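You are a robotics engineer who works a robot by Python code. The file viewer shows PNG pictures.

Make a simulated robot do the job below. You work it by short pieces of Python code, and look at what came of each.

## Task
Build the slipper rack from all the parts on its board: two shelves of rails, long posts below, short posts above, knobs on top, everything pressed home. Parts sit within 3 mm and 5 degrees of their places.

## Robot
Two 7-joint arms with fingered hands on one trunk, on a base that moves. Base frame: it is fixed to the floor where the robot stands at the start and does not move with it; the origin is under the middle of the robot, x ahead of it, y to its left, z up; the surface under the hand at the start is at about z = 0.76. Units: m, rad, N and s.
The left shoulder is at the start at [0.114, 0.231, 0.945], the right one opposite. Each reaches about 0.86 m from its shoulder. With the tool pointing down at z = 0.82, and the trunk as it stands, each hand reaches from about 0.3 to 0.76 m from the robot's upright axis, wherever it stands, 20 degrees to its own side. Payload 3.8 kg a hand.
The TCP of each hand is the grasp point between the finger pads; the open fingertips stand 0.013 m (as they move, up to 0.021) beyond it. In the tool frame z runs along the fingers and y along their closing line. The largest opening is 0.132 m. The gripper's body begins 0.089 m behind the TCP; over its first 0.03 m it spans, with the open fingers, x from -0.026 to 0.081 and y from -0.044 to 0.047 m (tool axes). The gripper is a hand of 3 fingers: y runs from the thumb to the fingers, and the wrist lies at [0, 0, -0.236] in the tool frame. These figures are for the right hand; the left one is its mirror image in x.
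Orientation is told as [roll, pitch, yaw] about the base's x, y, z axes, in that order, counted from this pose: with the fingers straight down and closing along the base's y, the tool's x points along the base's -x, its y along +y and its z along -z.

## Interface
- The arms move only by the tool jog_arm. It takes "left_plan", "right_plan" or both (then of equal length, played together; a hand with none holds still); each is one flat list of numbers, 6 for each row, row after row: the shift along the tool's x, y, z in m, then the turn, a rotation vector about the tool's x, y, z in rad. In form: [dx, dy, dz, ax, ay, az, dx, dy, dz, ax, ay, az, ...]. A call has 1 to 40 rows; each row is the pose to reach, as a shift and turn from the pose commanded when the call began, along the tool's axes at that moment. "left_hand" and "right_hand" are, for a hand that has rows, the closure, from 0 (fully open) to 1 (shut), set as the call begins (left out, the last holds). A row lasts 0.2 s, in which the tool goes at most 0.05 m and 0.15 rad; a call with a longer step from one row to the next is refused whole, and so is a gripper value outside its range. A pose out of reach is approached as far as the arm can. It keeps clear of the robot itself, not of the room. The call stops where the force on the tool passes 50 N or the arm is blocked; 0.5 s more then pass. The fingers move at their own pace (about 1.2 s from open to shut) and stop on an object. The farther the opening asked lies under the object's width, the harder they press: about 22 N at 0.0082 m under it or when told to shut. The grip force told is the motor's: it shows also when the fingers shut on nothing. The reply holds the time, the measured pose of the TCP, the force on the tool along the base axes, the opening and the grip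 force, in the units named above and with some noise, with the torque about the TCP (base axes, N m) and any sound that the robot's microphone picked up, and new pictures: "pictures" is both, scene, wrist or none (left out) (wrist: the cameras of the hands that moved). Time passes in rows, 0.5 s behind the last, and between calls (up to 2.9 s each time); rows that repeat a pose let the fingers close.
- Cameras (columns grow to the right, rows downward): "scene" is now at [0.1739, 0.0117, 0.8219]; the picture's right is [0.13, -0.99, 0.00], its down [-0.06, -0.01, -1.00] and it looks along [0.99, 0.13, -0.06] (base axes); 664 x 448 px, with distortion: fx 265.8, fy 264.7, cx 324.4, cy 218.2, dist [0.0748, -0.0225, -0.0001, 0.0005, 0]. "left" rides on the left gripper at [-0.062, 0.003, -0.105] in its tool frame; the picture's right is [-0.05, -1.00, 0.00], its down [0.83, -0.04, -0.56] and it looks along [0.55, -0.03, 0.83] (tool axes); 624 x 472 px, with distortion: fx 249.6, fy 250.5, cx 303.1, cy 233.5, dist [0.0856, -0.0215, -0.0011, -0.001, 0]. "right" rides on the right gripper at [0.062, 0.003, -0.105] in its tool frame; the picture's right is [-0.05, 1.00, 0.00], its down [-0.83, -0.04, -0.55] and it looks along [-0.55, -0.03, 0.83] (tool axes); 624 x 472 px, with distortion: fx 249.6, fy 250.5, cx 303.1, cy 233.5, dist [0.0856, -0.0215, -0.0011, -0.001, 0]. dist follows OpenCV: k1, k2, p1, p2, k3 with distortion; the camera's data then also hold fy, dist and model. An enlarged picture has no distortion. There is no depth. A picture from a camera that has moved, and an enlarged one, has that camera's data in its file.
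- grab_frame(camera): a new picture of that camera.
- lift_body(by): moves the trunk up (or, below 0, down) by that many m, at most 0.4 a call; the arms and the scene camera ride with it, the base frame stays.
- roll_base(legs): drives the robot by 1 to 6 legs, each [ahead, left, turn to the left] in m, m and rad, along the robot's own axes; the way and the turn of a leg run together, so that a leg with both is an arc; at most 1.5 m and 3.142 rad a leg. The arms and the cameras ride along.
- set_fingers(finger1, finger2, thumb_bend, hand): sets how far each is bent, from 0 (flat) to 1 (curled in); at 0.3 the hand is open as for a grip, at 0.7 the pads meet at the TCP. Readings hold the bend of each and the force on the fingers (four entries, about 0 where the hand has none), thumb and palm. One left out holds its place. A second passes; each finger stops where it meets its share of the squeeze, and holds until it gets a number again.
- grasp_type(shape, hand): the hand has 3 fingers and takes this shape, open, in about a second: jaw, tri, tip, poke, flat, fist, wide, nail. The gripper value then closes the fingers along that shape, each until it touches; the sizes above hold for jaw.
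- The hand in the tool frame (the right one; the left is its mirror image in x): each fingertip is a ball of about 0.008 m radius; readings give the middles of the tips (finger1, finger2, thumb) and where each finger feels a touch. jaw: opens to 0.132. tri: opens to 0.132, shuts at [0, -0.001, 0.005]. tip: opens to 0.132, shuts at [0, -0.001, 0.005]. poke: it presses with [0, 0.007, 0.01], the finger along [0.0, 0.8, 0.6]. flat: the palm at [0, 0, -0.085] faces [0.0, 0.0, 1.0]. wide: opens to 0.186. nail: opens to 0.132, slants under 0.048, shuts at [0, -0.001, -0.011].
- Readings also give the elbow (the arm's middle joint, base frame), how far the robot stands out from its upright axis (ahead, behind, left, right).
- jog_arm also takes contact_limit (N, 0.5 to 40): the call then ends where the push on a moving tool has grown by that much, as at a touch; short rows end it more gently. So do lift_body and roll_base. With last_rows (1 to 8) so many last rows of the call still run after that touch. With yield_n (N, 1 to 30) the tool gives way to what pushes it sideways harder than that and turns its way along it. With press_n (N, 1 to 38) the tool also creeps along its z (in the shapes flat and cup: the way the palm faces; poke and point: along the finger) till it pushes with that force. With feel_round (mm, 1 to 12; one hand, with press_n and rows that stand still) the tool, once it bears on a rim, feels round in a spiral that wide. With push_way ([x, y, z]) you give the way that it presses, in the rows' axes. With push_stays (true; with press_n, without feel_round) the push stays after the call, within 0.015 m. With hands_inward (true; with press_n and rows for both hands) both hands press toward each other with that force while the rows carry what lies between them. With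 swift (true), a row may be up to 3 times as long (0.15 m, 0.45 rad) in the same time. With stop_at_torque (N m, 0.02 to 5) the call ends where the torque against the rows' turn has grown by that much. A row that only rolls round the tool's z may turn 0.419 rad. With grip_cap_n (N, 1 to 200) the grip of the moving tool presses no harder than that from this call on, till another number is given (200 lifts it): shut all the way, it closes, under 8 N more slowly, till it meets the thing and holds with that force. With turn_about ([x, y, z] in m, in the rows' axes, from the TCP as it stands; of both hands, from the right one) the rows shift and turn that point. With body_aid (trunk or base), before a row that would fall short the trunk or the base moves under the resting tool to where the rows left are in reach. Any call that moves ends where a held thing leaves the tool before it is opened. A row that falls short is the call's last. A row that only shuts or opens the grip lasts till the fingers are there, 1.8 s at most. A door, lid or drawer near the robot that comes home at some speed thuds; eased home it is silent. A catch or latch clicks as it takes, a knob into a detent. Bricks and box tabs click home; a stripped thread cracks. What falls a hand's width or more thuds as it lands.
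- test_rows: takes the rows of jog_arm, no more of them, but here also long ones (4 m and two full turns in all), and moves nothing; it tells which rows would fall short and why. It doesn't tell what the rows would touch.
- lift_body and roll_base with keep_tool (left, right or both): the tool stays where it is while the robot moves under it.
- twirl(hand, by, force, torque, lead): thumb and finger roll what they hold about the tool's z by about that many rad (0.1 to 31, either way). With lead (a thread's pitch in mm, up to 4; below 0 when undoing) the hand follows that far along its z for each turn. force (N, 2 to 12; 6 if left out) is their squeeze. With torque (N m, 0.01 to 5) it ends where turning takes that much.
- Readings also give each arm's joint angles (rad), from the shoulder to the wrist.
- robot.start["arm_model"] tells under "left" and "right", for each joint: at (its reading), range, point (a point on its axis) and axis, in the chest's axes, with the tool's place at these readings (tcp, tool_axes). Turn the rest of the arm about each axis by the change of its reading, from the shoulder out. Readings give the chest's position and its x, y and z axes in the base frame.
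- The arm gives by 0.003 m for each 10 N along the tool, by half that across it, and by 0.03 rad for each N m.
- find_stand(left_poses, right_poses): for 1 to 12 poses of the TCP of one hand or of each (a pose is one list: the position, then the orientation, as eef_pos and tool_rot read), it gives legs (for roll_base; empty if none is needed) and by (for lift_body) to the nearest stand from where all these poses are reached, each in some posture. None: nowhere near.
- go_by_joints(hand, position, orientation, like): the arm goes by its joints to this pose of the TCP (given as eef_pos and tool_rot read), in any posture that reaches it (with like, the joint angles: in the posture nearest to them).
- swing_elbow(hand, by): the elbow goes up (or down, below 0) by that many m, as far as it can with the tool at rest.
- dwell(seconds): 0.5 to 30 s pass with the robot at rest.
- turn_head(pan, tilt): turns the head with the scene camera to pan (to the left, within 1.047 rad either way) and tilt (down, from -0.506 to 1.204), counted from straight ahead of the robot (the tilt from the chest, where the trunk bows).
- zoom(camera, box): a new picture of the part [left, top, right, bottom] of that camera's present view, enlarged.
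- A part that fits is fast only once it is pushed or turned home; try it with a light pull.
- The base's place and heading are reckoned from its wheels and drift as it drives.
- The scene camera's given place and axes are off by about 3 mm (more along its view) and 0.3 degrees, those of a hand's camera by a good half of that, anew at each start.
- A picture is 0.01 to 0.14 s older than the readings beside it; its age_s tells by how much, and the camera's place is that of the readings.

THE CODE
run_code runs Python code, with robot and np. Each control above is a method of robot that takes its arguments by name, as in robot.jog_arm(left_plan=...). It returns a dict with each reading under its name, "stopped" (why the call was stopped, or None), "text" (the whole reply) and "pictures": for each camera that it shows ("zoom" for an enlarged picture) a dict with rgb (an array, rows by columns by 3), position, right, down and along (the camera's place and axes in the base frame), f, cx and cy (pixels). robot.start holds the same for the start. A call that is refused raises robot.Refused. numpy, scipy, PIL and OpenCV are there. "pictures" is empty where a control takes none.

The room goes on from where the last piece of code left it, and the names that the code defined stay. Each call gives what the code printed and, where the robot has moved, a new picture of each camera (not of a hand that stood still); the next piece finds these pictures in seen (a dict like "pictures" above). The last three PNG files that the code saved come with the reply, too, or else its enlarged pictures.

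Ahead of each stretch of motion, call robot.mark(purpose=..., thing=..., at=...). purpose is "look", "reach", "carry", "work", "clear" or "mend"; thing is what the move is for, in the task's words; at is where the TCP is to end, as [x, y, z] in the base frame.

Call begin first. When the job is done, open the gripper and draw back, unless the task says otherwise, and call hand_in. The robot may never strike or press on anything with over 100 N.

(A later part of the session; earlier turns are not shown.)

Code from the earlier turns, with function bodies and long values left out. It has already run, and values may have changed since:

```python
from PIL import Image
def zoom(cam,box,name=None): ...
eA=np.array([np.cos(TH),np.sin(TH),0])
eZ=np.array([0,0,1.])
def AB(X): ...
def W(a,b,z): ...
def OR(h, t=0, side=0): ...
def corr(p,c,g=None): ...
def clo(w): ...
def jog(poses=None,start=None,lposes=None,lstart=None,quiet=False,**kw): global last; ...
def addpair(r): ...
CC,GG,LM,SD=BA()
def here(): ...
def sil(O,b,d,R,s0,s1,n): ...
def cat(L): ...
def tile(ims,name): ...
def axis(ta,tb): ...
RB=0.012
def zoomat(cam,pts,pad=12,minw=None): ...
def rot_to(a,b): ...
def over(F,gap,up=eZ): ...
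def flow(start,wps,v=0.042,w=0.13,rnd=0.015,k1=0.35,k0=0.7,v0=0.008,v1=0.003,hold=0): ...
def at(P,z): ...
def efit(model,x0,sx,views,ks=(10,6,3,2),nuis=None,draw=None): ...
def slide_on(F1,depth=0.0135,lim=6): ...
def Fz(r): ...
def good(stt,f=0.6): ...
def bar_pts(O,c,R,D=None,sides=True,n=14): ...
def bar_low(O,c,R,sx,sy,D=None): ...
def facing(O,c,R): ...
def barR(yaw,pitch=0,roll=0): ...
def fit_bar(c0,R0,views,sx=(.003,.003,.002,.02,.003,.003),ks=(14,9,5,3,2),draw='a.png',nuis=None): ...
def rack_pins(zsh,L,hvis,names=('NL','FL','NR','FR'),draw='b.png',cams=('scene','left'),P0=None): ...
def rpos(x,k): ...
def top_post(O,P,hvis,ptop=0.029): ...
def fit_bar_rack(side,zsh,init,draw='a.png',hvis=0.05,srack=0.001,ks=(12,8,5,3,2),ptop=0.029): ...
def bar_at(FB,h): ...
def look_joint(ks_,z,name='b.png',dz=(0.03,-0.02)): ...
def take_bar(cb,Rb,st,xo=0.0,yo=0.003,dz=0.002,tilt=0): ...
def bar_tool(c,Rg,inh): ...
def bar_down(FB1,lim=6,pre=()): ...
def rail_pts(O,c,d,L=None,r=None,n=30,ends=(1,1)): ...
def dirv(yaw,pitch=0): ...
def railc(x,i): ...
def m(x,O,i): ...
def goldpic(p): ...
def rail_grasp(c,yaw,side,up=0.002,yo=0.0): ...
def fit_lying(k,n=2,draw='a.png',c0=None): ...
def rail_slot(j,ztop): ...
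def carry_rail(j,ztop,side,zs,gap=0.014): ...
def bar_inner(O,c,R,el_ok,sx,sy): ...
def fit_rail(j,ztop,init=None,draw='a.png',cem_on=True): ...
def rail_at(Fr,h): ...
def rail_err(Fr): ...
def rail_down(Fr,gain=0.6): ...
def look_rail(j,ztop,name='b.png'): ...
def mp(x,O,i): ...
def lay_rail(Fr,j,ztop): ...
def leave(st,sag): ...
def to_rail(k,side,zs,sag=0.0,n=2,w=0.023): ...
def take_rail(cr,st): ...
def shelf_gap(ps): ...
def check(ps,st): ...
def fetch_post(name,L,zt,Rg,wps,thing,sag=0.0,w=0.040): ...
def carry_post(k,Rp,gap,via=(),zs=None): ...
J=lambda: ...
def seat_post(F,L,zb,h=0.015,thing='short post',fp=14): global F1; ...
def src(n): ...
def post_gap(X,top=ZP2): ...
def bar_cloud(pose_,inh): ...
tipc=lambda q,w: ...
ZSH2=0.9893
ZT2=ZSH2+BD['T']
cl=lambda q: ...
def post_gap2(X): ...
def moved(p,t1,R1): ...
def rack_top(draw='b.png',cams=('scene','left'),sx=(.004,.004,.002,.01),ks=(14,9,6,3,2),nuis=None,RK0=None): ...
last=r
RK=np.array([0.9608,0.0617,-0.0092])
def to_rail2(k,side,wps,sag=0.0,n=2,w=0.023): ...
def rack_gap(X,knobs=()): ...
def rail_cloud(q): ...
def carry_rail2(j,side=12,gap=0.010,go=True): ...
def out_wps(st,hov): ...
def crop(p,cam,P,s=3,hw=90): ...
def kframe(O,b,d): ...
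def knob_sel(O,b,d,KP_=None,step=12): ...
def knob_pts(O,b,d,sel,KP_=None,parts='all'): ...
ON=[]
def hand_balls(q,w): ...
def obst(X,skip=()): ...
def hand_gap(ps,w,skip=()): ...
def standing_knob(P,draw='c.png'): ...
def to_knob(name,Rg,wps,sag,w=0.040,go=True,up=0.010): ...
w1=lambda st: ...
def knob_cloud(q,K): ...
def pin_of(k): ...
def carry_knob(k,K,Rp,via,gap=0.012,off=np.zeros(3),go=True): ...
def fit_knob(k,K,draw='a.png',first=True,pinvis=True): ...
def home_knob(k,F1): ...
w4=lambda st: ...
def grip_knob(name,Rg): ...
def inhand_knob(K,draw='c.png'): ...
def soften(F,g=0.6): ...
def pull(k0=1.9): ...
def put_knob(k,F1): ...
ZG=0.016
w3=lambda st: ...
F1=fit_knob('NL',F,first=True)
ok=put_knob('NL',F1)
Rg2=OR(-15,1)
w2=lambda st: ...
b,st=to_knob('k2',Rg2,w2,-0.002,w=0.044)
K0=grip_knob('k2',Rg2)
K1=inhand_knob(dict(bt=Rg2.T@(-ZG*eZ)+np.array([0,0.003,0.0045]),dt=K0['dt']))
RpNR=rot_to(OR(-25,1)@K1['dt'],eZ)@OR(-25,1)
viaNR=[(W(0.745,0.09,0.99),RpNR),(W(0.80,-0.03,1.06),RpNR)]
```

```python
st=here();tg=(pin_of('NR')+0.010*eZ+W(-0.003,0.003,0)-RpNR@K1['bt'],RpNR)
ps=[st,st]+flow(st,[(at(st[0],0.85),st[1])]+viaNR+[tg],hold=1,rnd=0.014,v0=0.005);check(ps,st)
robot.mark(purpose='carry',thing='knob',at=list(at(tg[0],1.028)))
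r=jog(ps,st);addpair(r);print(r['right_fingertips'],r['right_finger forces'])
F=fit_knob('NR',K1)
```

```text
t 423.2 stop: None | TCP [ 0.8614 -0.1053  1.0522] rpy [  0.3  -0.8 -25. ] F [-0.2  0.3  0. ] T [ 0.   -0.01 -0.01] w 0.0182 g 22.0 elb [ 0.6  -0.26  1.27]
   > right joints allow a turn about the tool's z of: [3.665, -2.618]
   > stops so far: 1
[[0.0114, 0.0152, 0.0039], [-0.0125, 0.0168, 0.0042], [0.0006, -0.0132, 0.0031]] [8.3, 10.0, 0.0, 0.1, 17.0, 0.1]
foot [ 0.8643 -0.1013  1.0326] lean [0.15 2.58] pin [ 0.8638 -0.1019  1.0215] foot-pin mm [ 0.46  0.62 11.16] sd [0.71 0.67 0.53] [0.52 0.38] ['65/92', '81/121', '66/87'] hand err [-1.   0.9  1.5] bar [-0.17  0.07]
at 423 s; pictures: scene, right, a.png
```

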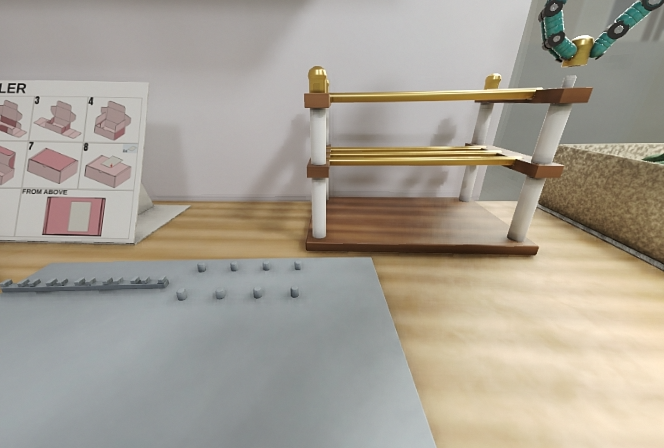

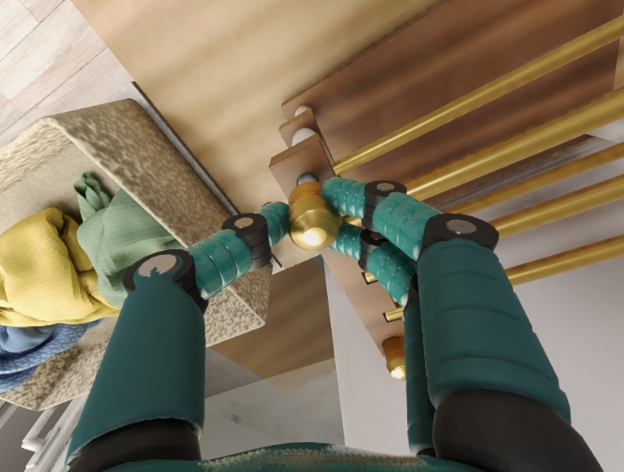

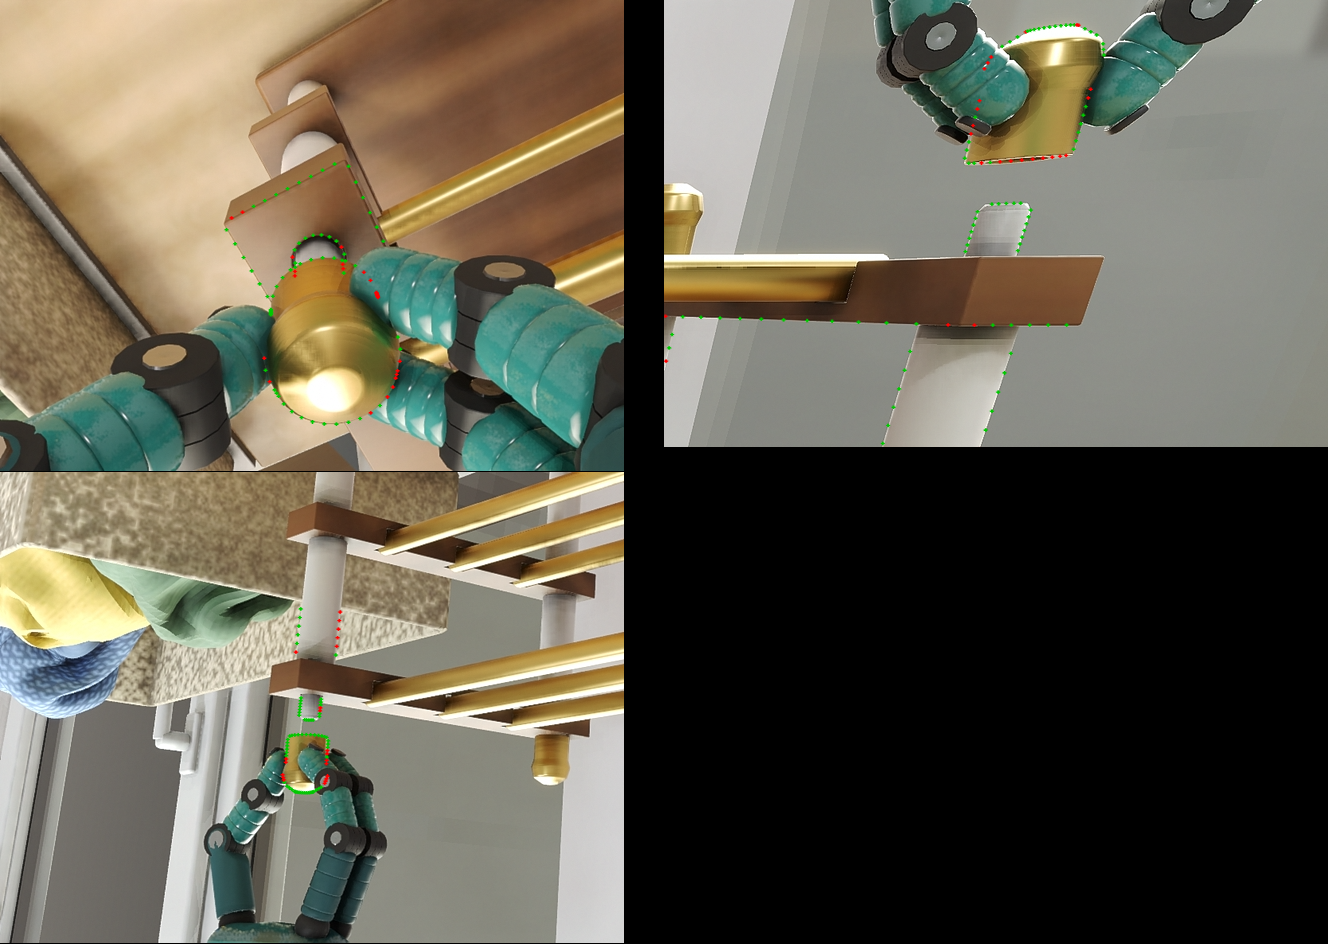

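```python
ps=flow(F['tool'],[over(soften(F,0.9),0.004)],v=0.012,hold=1);check(ps,F['tool'])
r=jog(ps,F['tool']);addpair(r)
F1=fit_knob('NR',F,first=True,draw='b.png')
assert np.linalg.norm((F1['b']-F1['pin'])[:2])<0.0025
ok=put_knob('NR',F1);print(ok)
```

```text
t 424.1 stop: None | TCP [ 0.8628 -0.1052  1.0448] rpy [  2.3   0.2 -25. ] F [ 0.1 -1.   0.2] T [-0.02  0.02 -0.02] w 0.0182 g 21.9 elb [ 0.6  -0.27  1.27]
   > right joints allow a turn about the tool's z of: [3.665, -2.443]
   > stops so far: 1
foot [ 0.863  -0.1005  1.026 ] lean [0.89 0.18] pin [ 0.8636 -0.1016  1.0214] foot-pin mm [-0.58  1.1   4.6 ] sd [0.71 0.67 0.52] [0.47 0.34] ['56/92', '85/121', '64/87'] hand err [-0.9  0.7  0.6] bar [-0.37  0.07]
t 426.3 stop: None | TCP [ 0.8618 -0.1076  1.0268] rpy [  2.6  -0.3 -25. ] F [ 0.3 -0.4  3.2] T [-0.02  0.   -0.02] w 0.0182 g 21.7 elb [ 0.6  -0.27  1.26]
   > right joints allow a turn about the tool's z of: [3.665, -2.443]
   > heard: snap
   > stops so far: 1
foot [ 0.863  -0.1016  1.0081] lean [ 1.55 -0.96] pin [ 0.8639 -0.102   1.0214] foot-pin mm [ -0.93   0.37 -13.29] sd [0.72 0.69 0.53] [0.48 0.38] ['40/74', '64/102', '48/68'] hand err [-0.3  0.2  0.4] bar [0.44 0.46]
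t 427.5 stop: None | TCP [ 0.8621 -0.1075  1.0247] rpy [  2.7  -0.5 -25. ] F [ 1.  -0.2 12. ] T [-0.04  0.02 -0.02] w 0.0185 g 21.9 elb [ 0.6  -0.27  1.26]
   > right joints allow a turn about the tool's z of: [3.665, -2.443]
   > stops so far: 1
   mean F [0.64, -0.89, 9.25] moved mm [-1.   0.9 -1.6] fingers [8.8, 12.3, 0.0, 0.0, 19.7, 0.0]
foot [ 0.8632 -0.1016  1.0076] lean [ 0.46 -0.05] pin [ 0.8638 -0.1019  1.0213] foot-pin mm [ -0.6    0.26 -13.72] sd [0.73 0.7  0.53] [0.5 0.4] ['36/74', '66/102', '50/68'] hand err [-1.1  0.7  0.1] bar [0.32 0.5 ]
t 428.6 stop: None | TCP [ 0.861  -0.1068  1.0269] rpy [  2.5  -0.2 -25. ] F [ 2.4  0.  -4.1] T [-0.05 -0.02 -0.04] w 0.0182 g 22.2 elb [ 0.6  -0.27  1.27]
   > right joints allow a turn about the tool's z of: [3.665, -2.443]
   > stops so far: 1
foot [ 0.8643 -0.1031  1.0081] lean [-1.1   0.41] pin [ 0.8638 -0.1022  1.0214] foot-pin mm [  0.56  -0.89 -13.37] sd [0.74 0.69 0.53] [0.47 0.42] ['35/74', '55/102', '46/68'] hand err [ 0.1  0.5 -1. ] bar [0.32 0.2 ]
pull -4.1 rise mm 0.3493854192124779
True
at 429 s; pictures: scene, right, b.png, a.png
```

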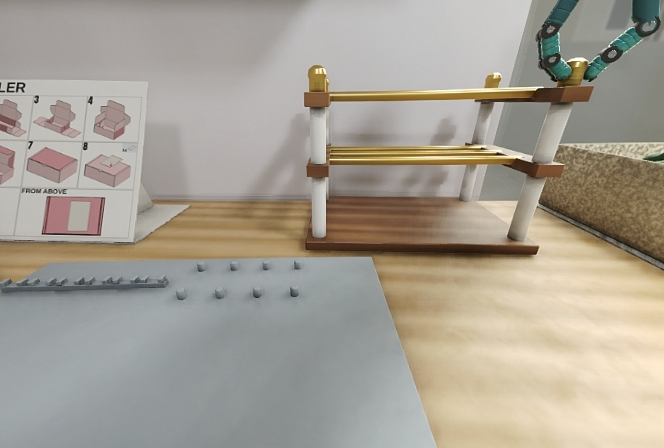

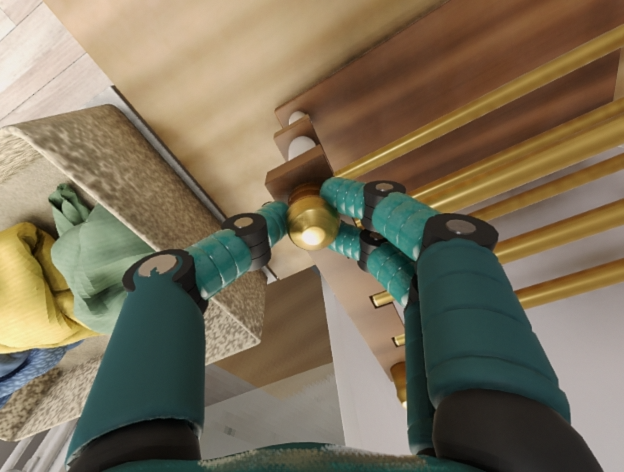

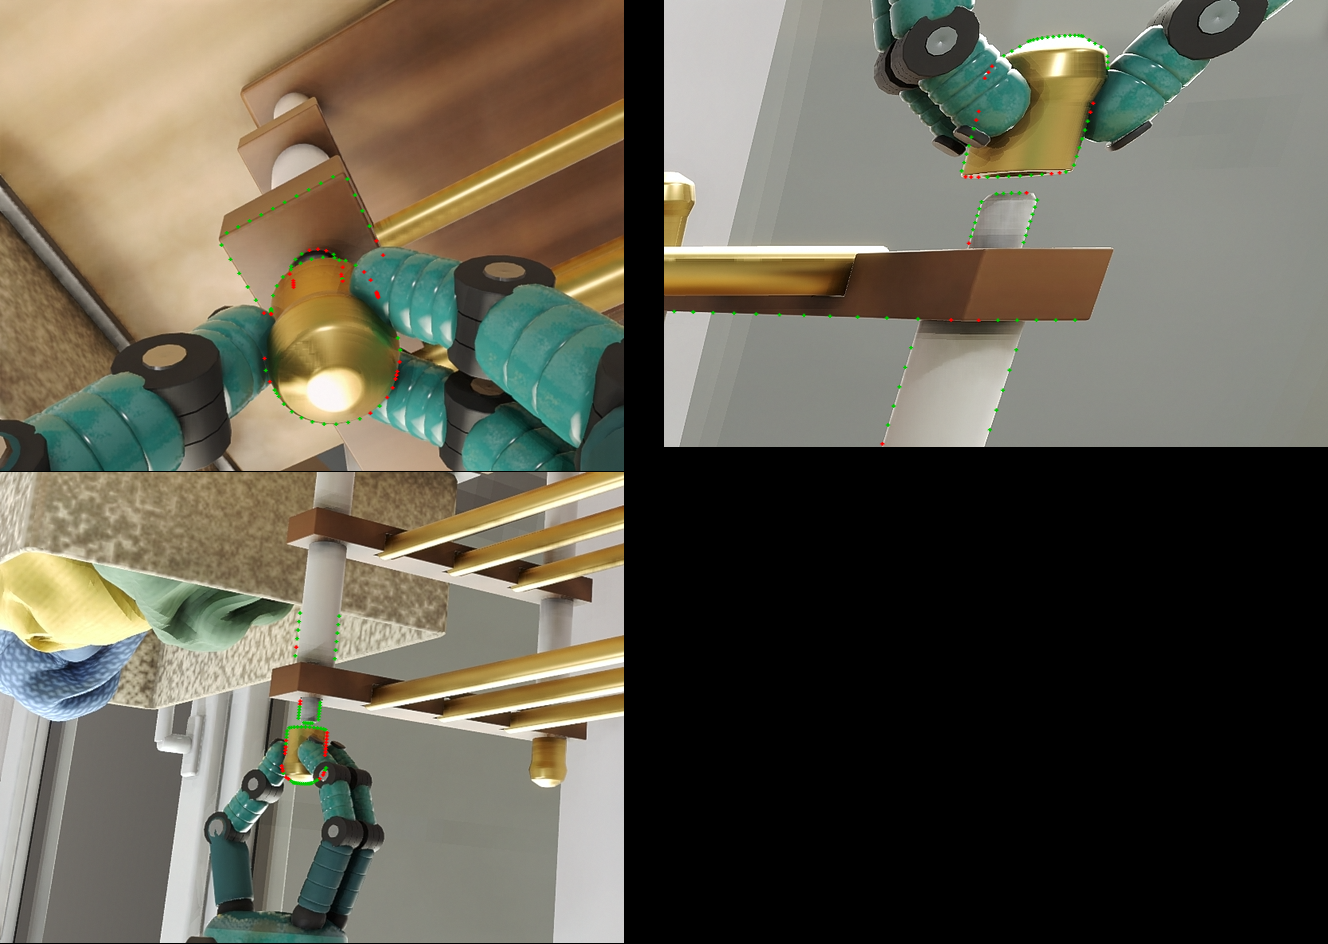

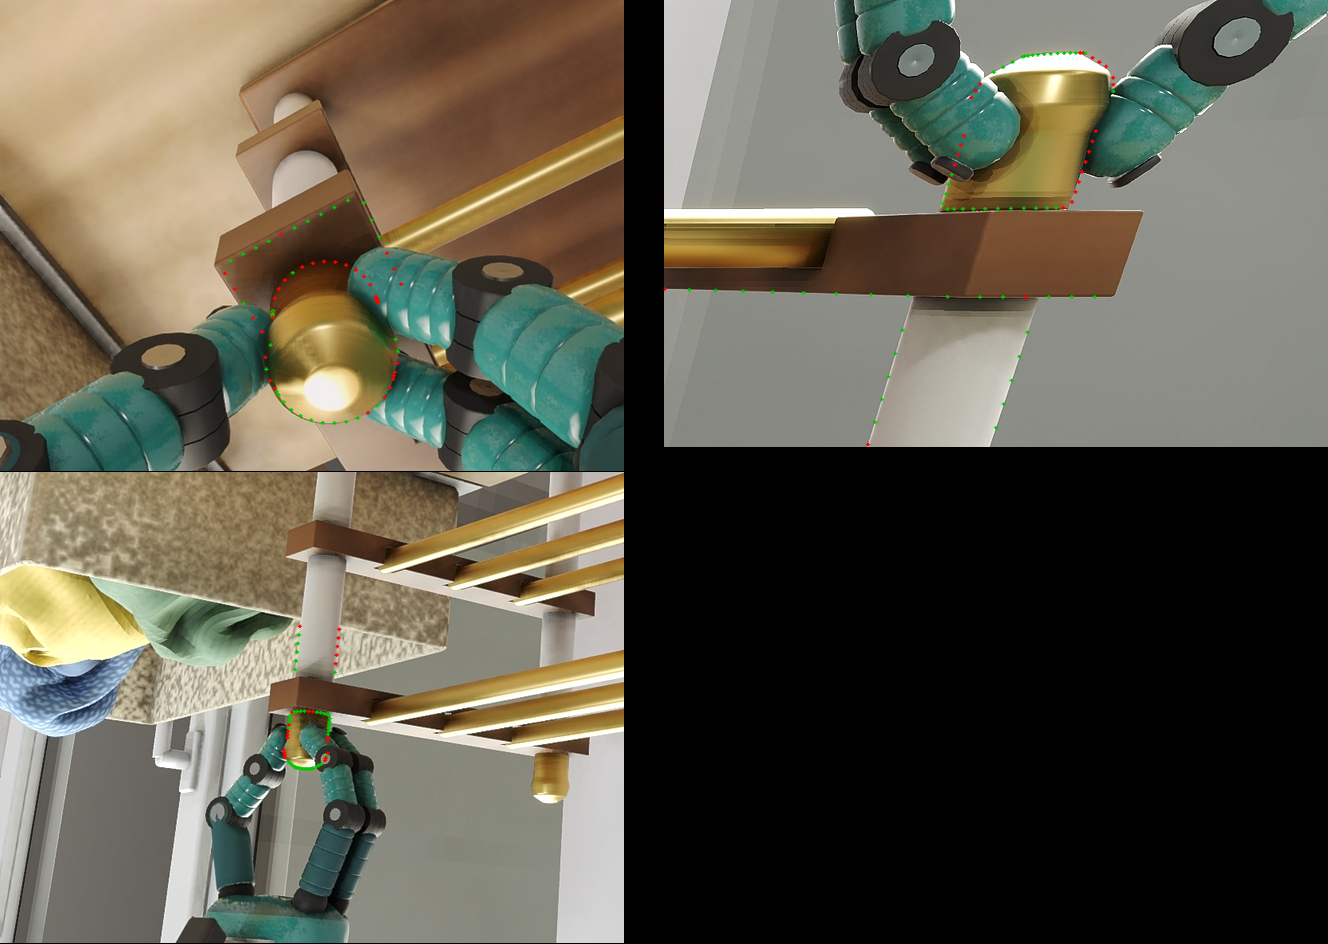

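```python
ON.append('NR');st=here();s0,pre=leave(st,-0.002)
mid=(W(0.825,-0.10,1.075),OR(-18));end=(W(0.745,-0.10,1.085),OR(0))
ps=pre+flow(st,[(at(st[0],1.06)-0.005*eA,st[1]),mid],v1=0.02);check(ps+flow(mid,[end]),s0);print(hand_gap(ps,0.048),hand_gap(flow(mid,[end]),0.132))
robot.mark(purpose='clear',thing='slipper rack',at=list(end[0]))
r=jog(ps,s0,right_hand=clo(0.048))
r=jog(flow(mid,[end],v=0.022,v0=0.012),mid,right_hand=0.0)
xf,_=rack_top(draw=None)
x0r=np.r_[RK[0],RK[1],0,RK[2]]
ims=[zoomat('scene',[rpos(x0r,n+s_)+z_*eZ for n in 'NF' for z_ in zz],pad=8)['rgb'] for zz in((0.975,1.045),(0.885,0.93),(0.765,0.81)) for s_ in 'LR'];tile(ims,'a.png')
ims=[zoomat('left',[rpos(x0r,n+s_)+z_*eZ for n in 'NF' for z_ in zz],pad=6)['rgb'] for zz in((0.975,1.045),(0.885,0.93),(0.765,0.81)) for s_ in 'LR'];tile(ims,'b.png')
```

```text
[0.007, 0.007, 0.006, 0.005, 0.014, 0.027] [0.056, 0.061, 0.073, 0.089, 0.1, 0.108, 0.113, 0.116]
t 430.3 stop: None | TCP [ 0.8244 -0.1011  1.0729] rpy [  0.7  -0.3 -18. ] F [ 0.3  0.7 -0.2] T [ 0.02 -0.02  0.02] w 0.0478 g 0.1 elb [ 0.58 -0.27  1.27]
   > right joints allow a turn about the tool's z of: [3.665, -2.618]
   > stops so far: 1
t 432.2 stop: None | TCP [ 0.7466 -0.0987  1.0828] rpy [ 0.4 -0.3 -0.3] F [0.4 0.  0.1] T [0.   0.   0.01] w 0.1318 g 0.0 elb [ 0.57 -0.3   1.18]
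   > right joints allow a turn about the tool's z of: [3.491, -2.269]
   > stops so far: 1
rack [ 0.9605  0.062   0.9893 -0.0101] [0.0008 0.0009 0.0008 0.0011] ['71/92', '114/128', '106/128', '89/128']
at 432 s; pictures: scene, right, a.png, b.png
```

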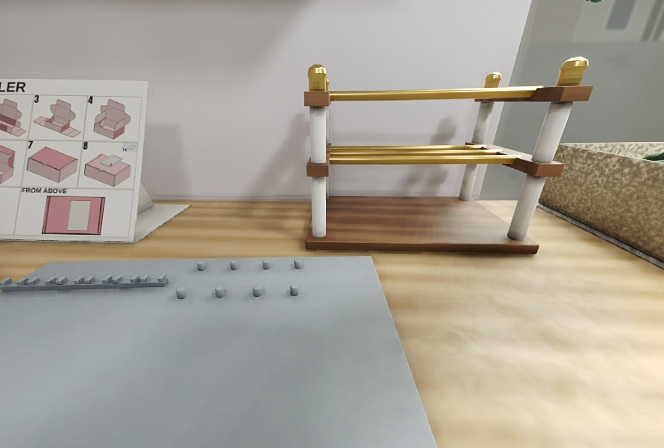

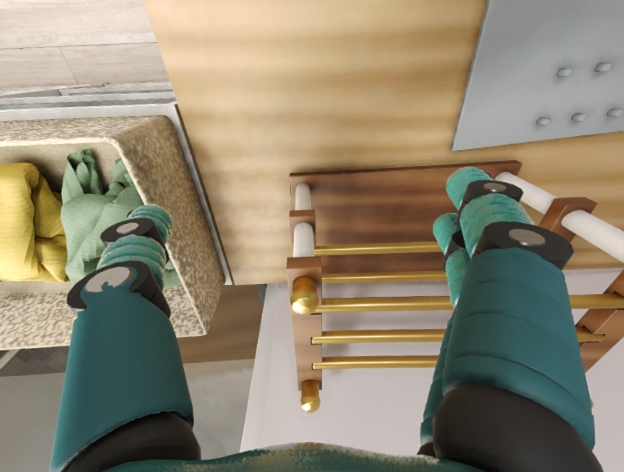

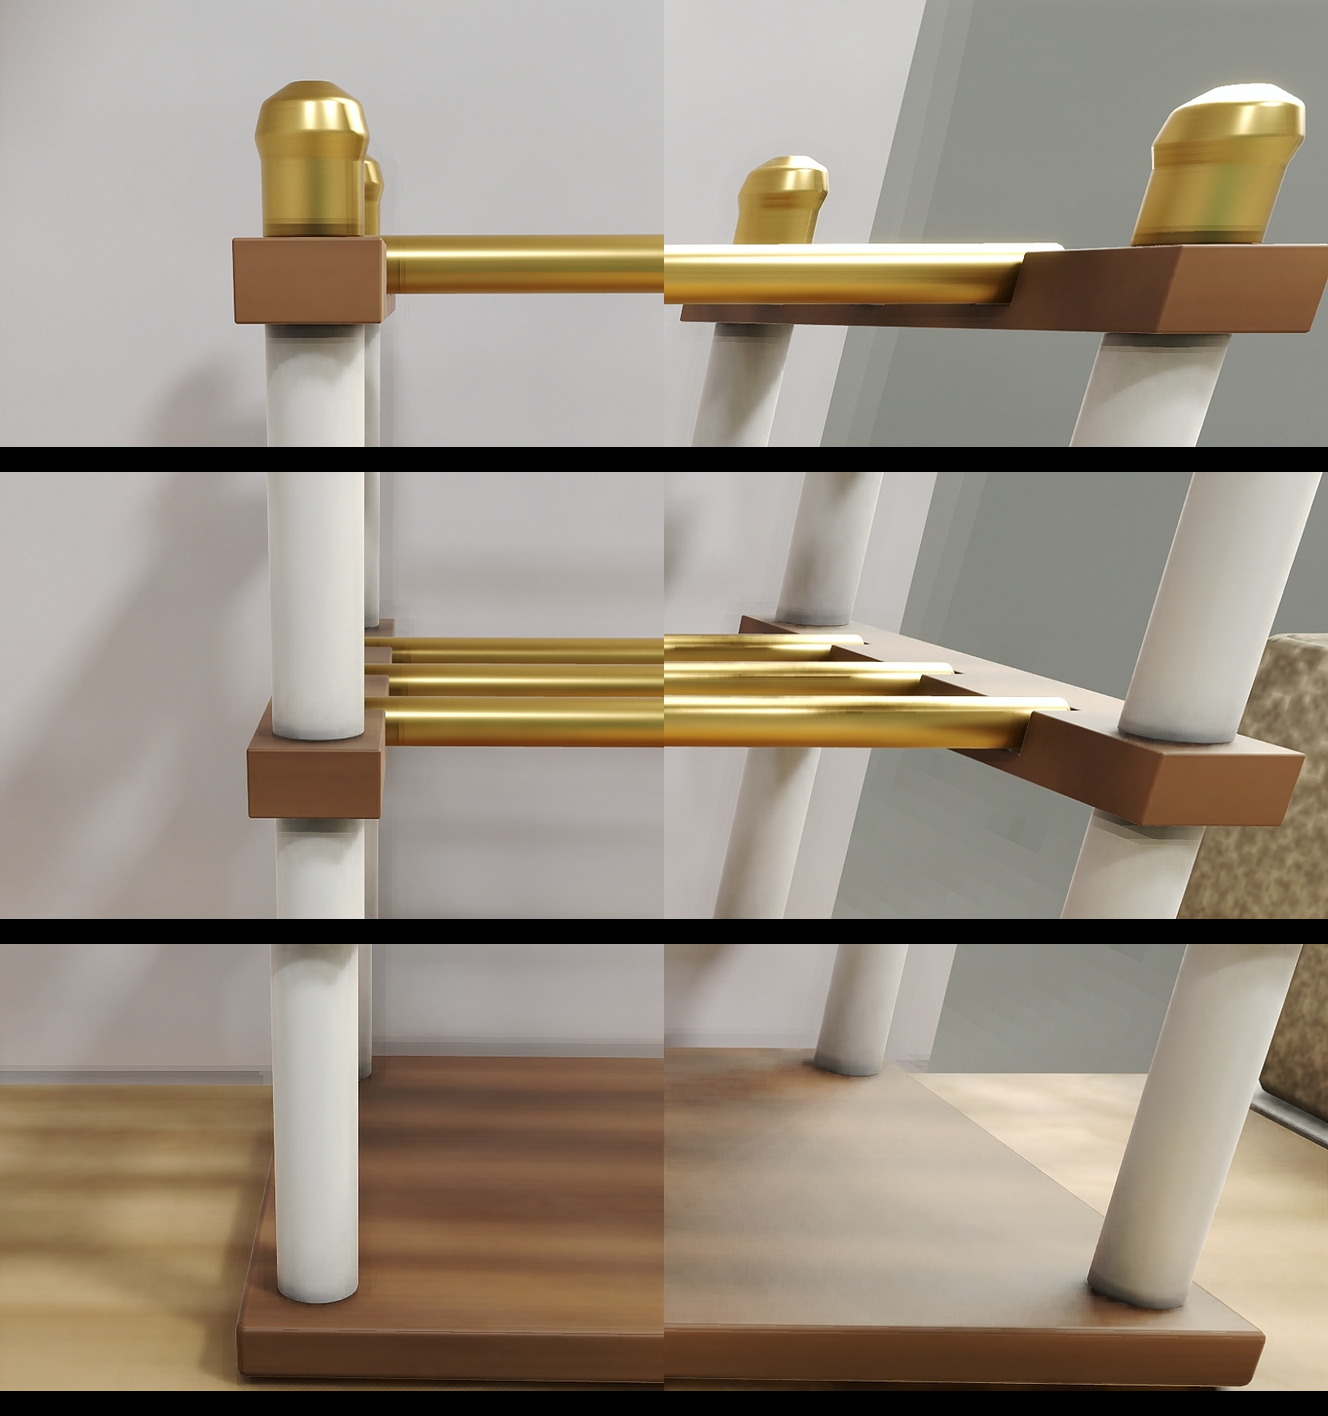

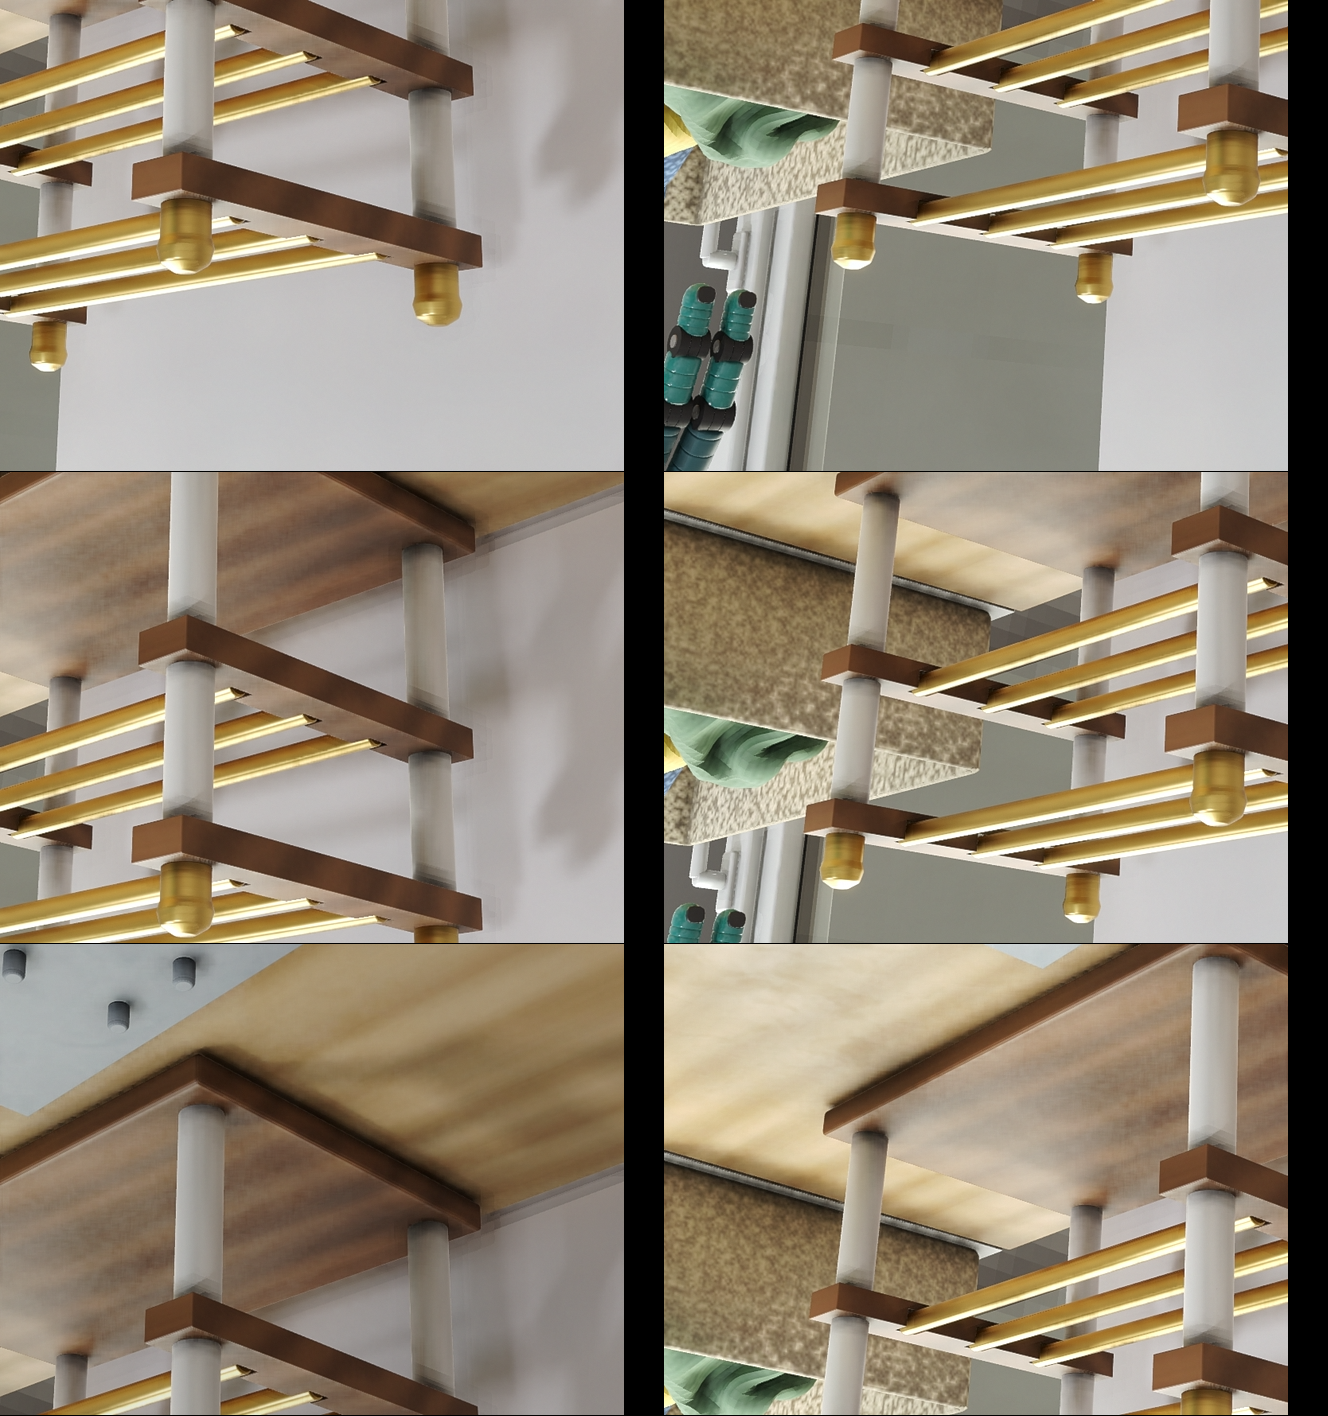

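```python
for k in ('NL','FL','NR','FR'):
    b=rpos(np.r_[xf[0],xf[1],ZT2+0.0005,xf[3]],k);cams=('left',) if k=='FL' else ('scene','left')
    V=[(zoomat(c,[b+0.034*eZ,b-0.06*eZ],pad=4),c) for c in cams];sels=[knob_sel(corr(p,CC[c])['position'],b,eZ) for p,c in V]
    def m(x,O,i): return cat([knob_pts(O,W(*x[:3]),axis(x[3],x[4]),sels[i]),sil(O,W(x[5],x[6],ZSH2),eZ,RB,-0.035,-0.008,8)])
    x,sd,stt,cs=efit(m,np.r_[AB(b),0,0,AB(b)[:2]],[.001,.001,.002,.02,.02,.001,.001],V,ks=(9,6,3,2))
    print(k,'knob-post mm',((x[:2]-x[5:7])*1000).round(1),'foot over bar mm',round((x[2]-ZT2)*1000,1),'lean',np.degrees(x[3:5]).round(1),stt)
pl=robot.grab_frame(camera='left')['pictures']['left'];Image.fromarray(pl['rgb'][::-1,::-1]).save('a.png')
p=zoom('scene',[270,30,630,273],'b.png')
```

```text
NL knob-post mm [0.1 0. ] foot over bar mm 0.7 lean [-0.8  0.1] ['66/70', '61/72']
FL knob-post mm [0.2 0.1] foot over bar mm 0.2 lean [-0.   0.1] ['61/72']
NR knob-post mm [ 0.5 -0.3] foot over bar mm 1.0 lean [-0.1 -0.1] ['69/70', '59/72']
FR knob-post mm [-0.4  0.6] foot over bar mm 1.1 lean [ 0.1 -0.6] ['55/70', '60/72']
at 432 s; pictures: a.png, b.png
```

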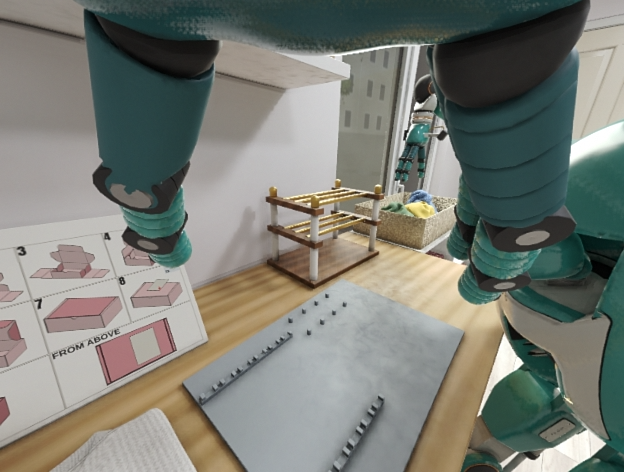

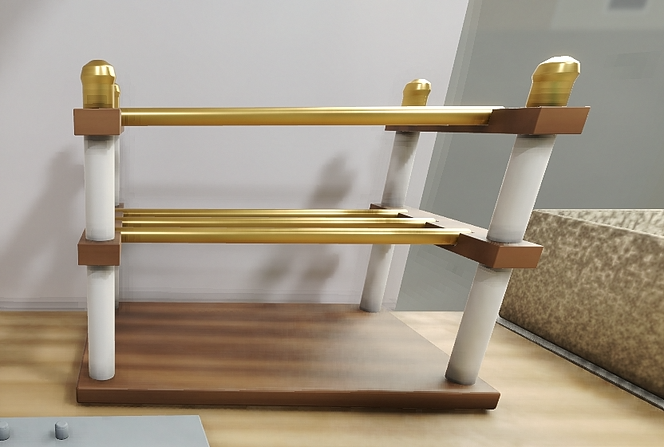

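Request:
hand_in()

```text
Handed in.
```

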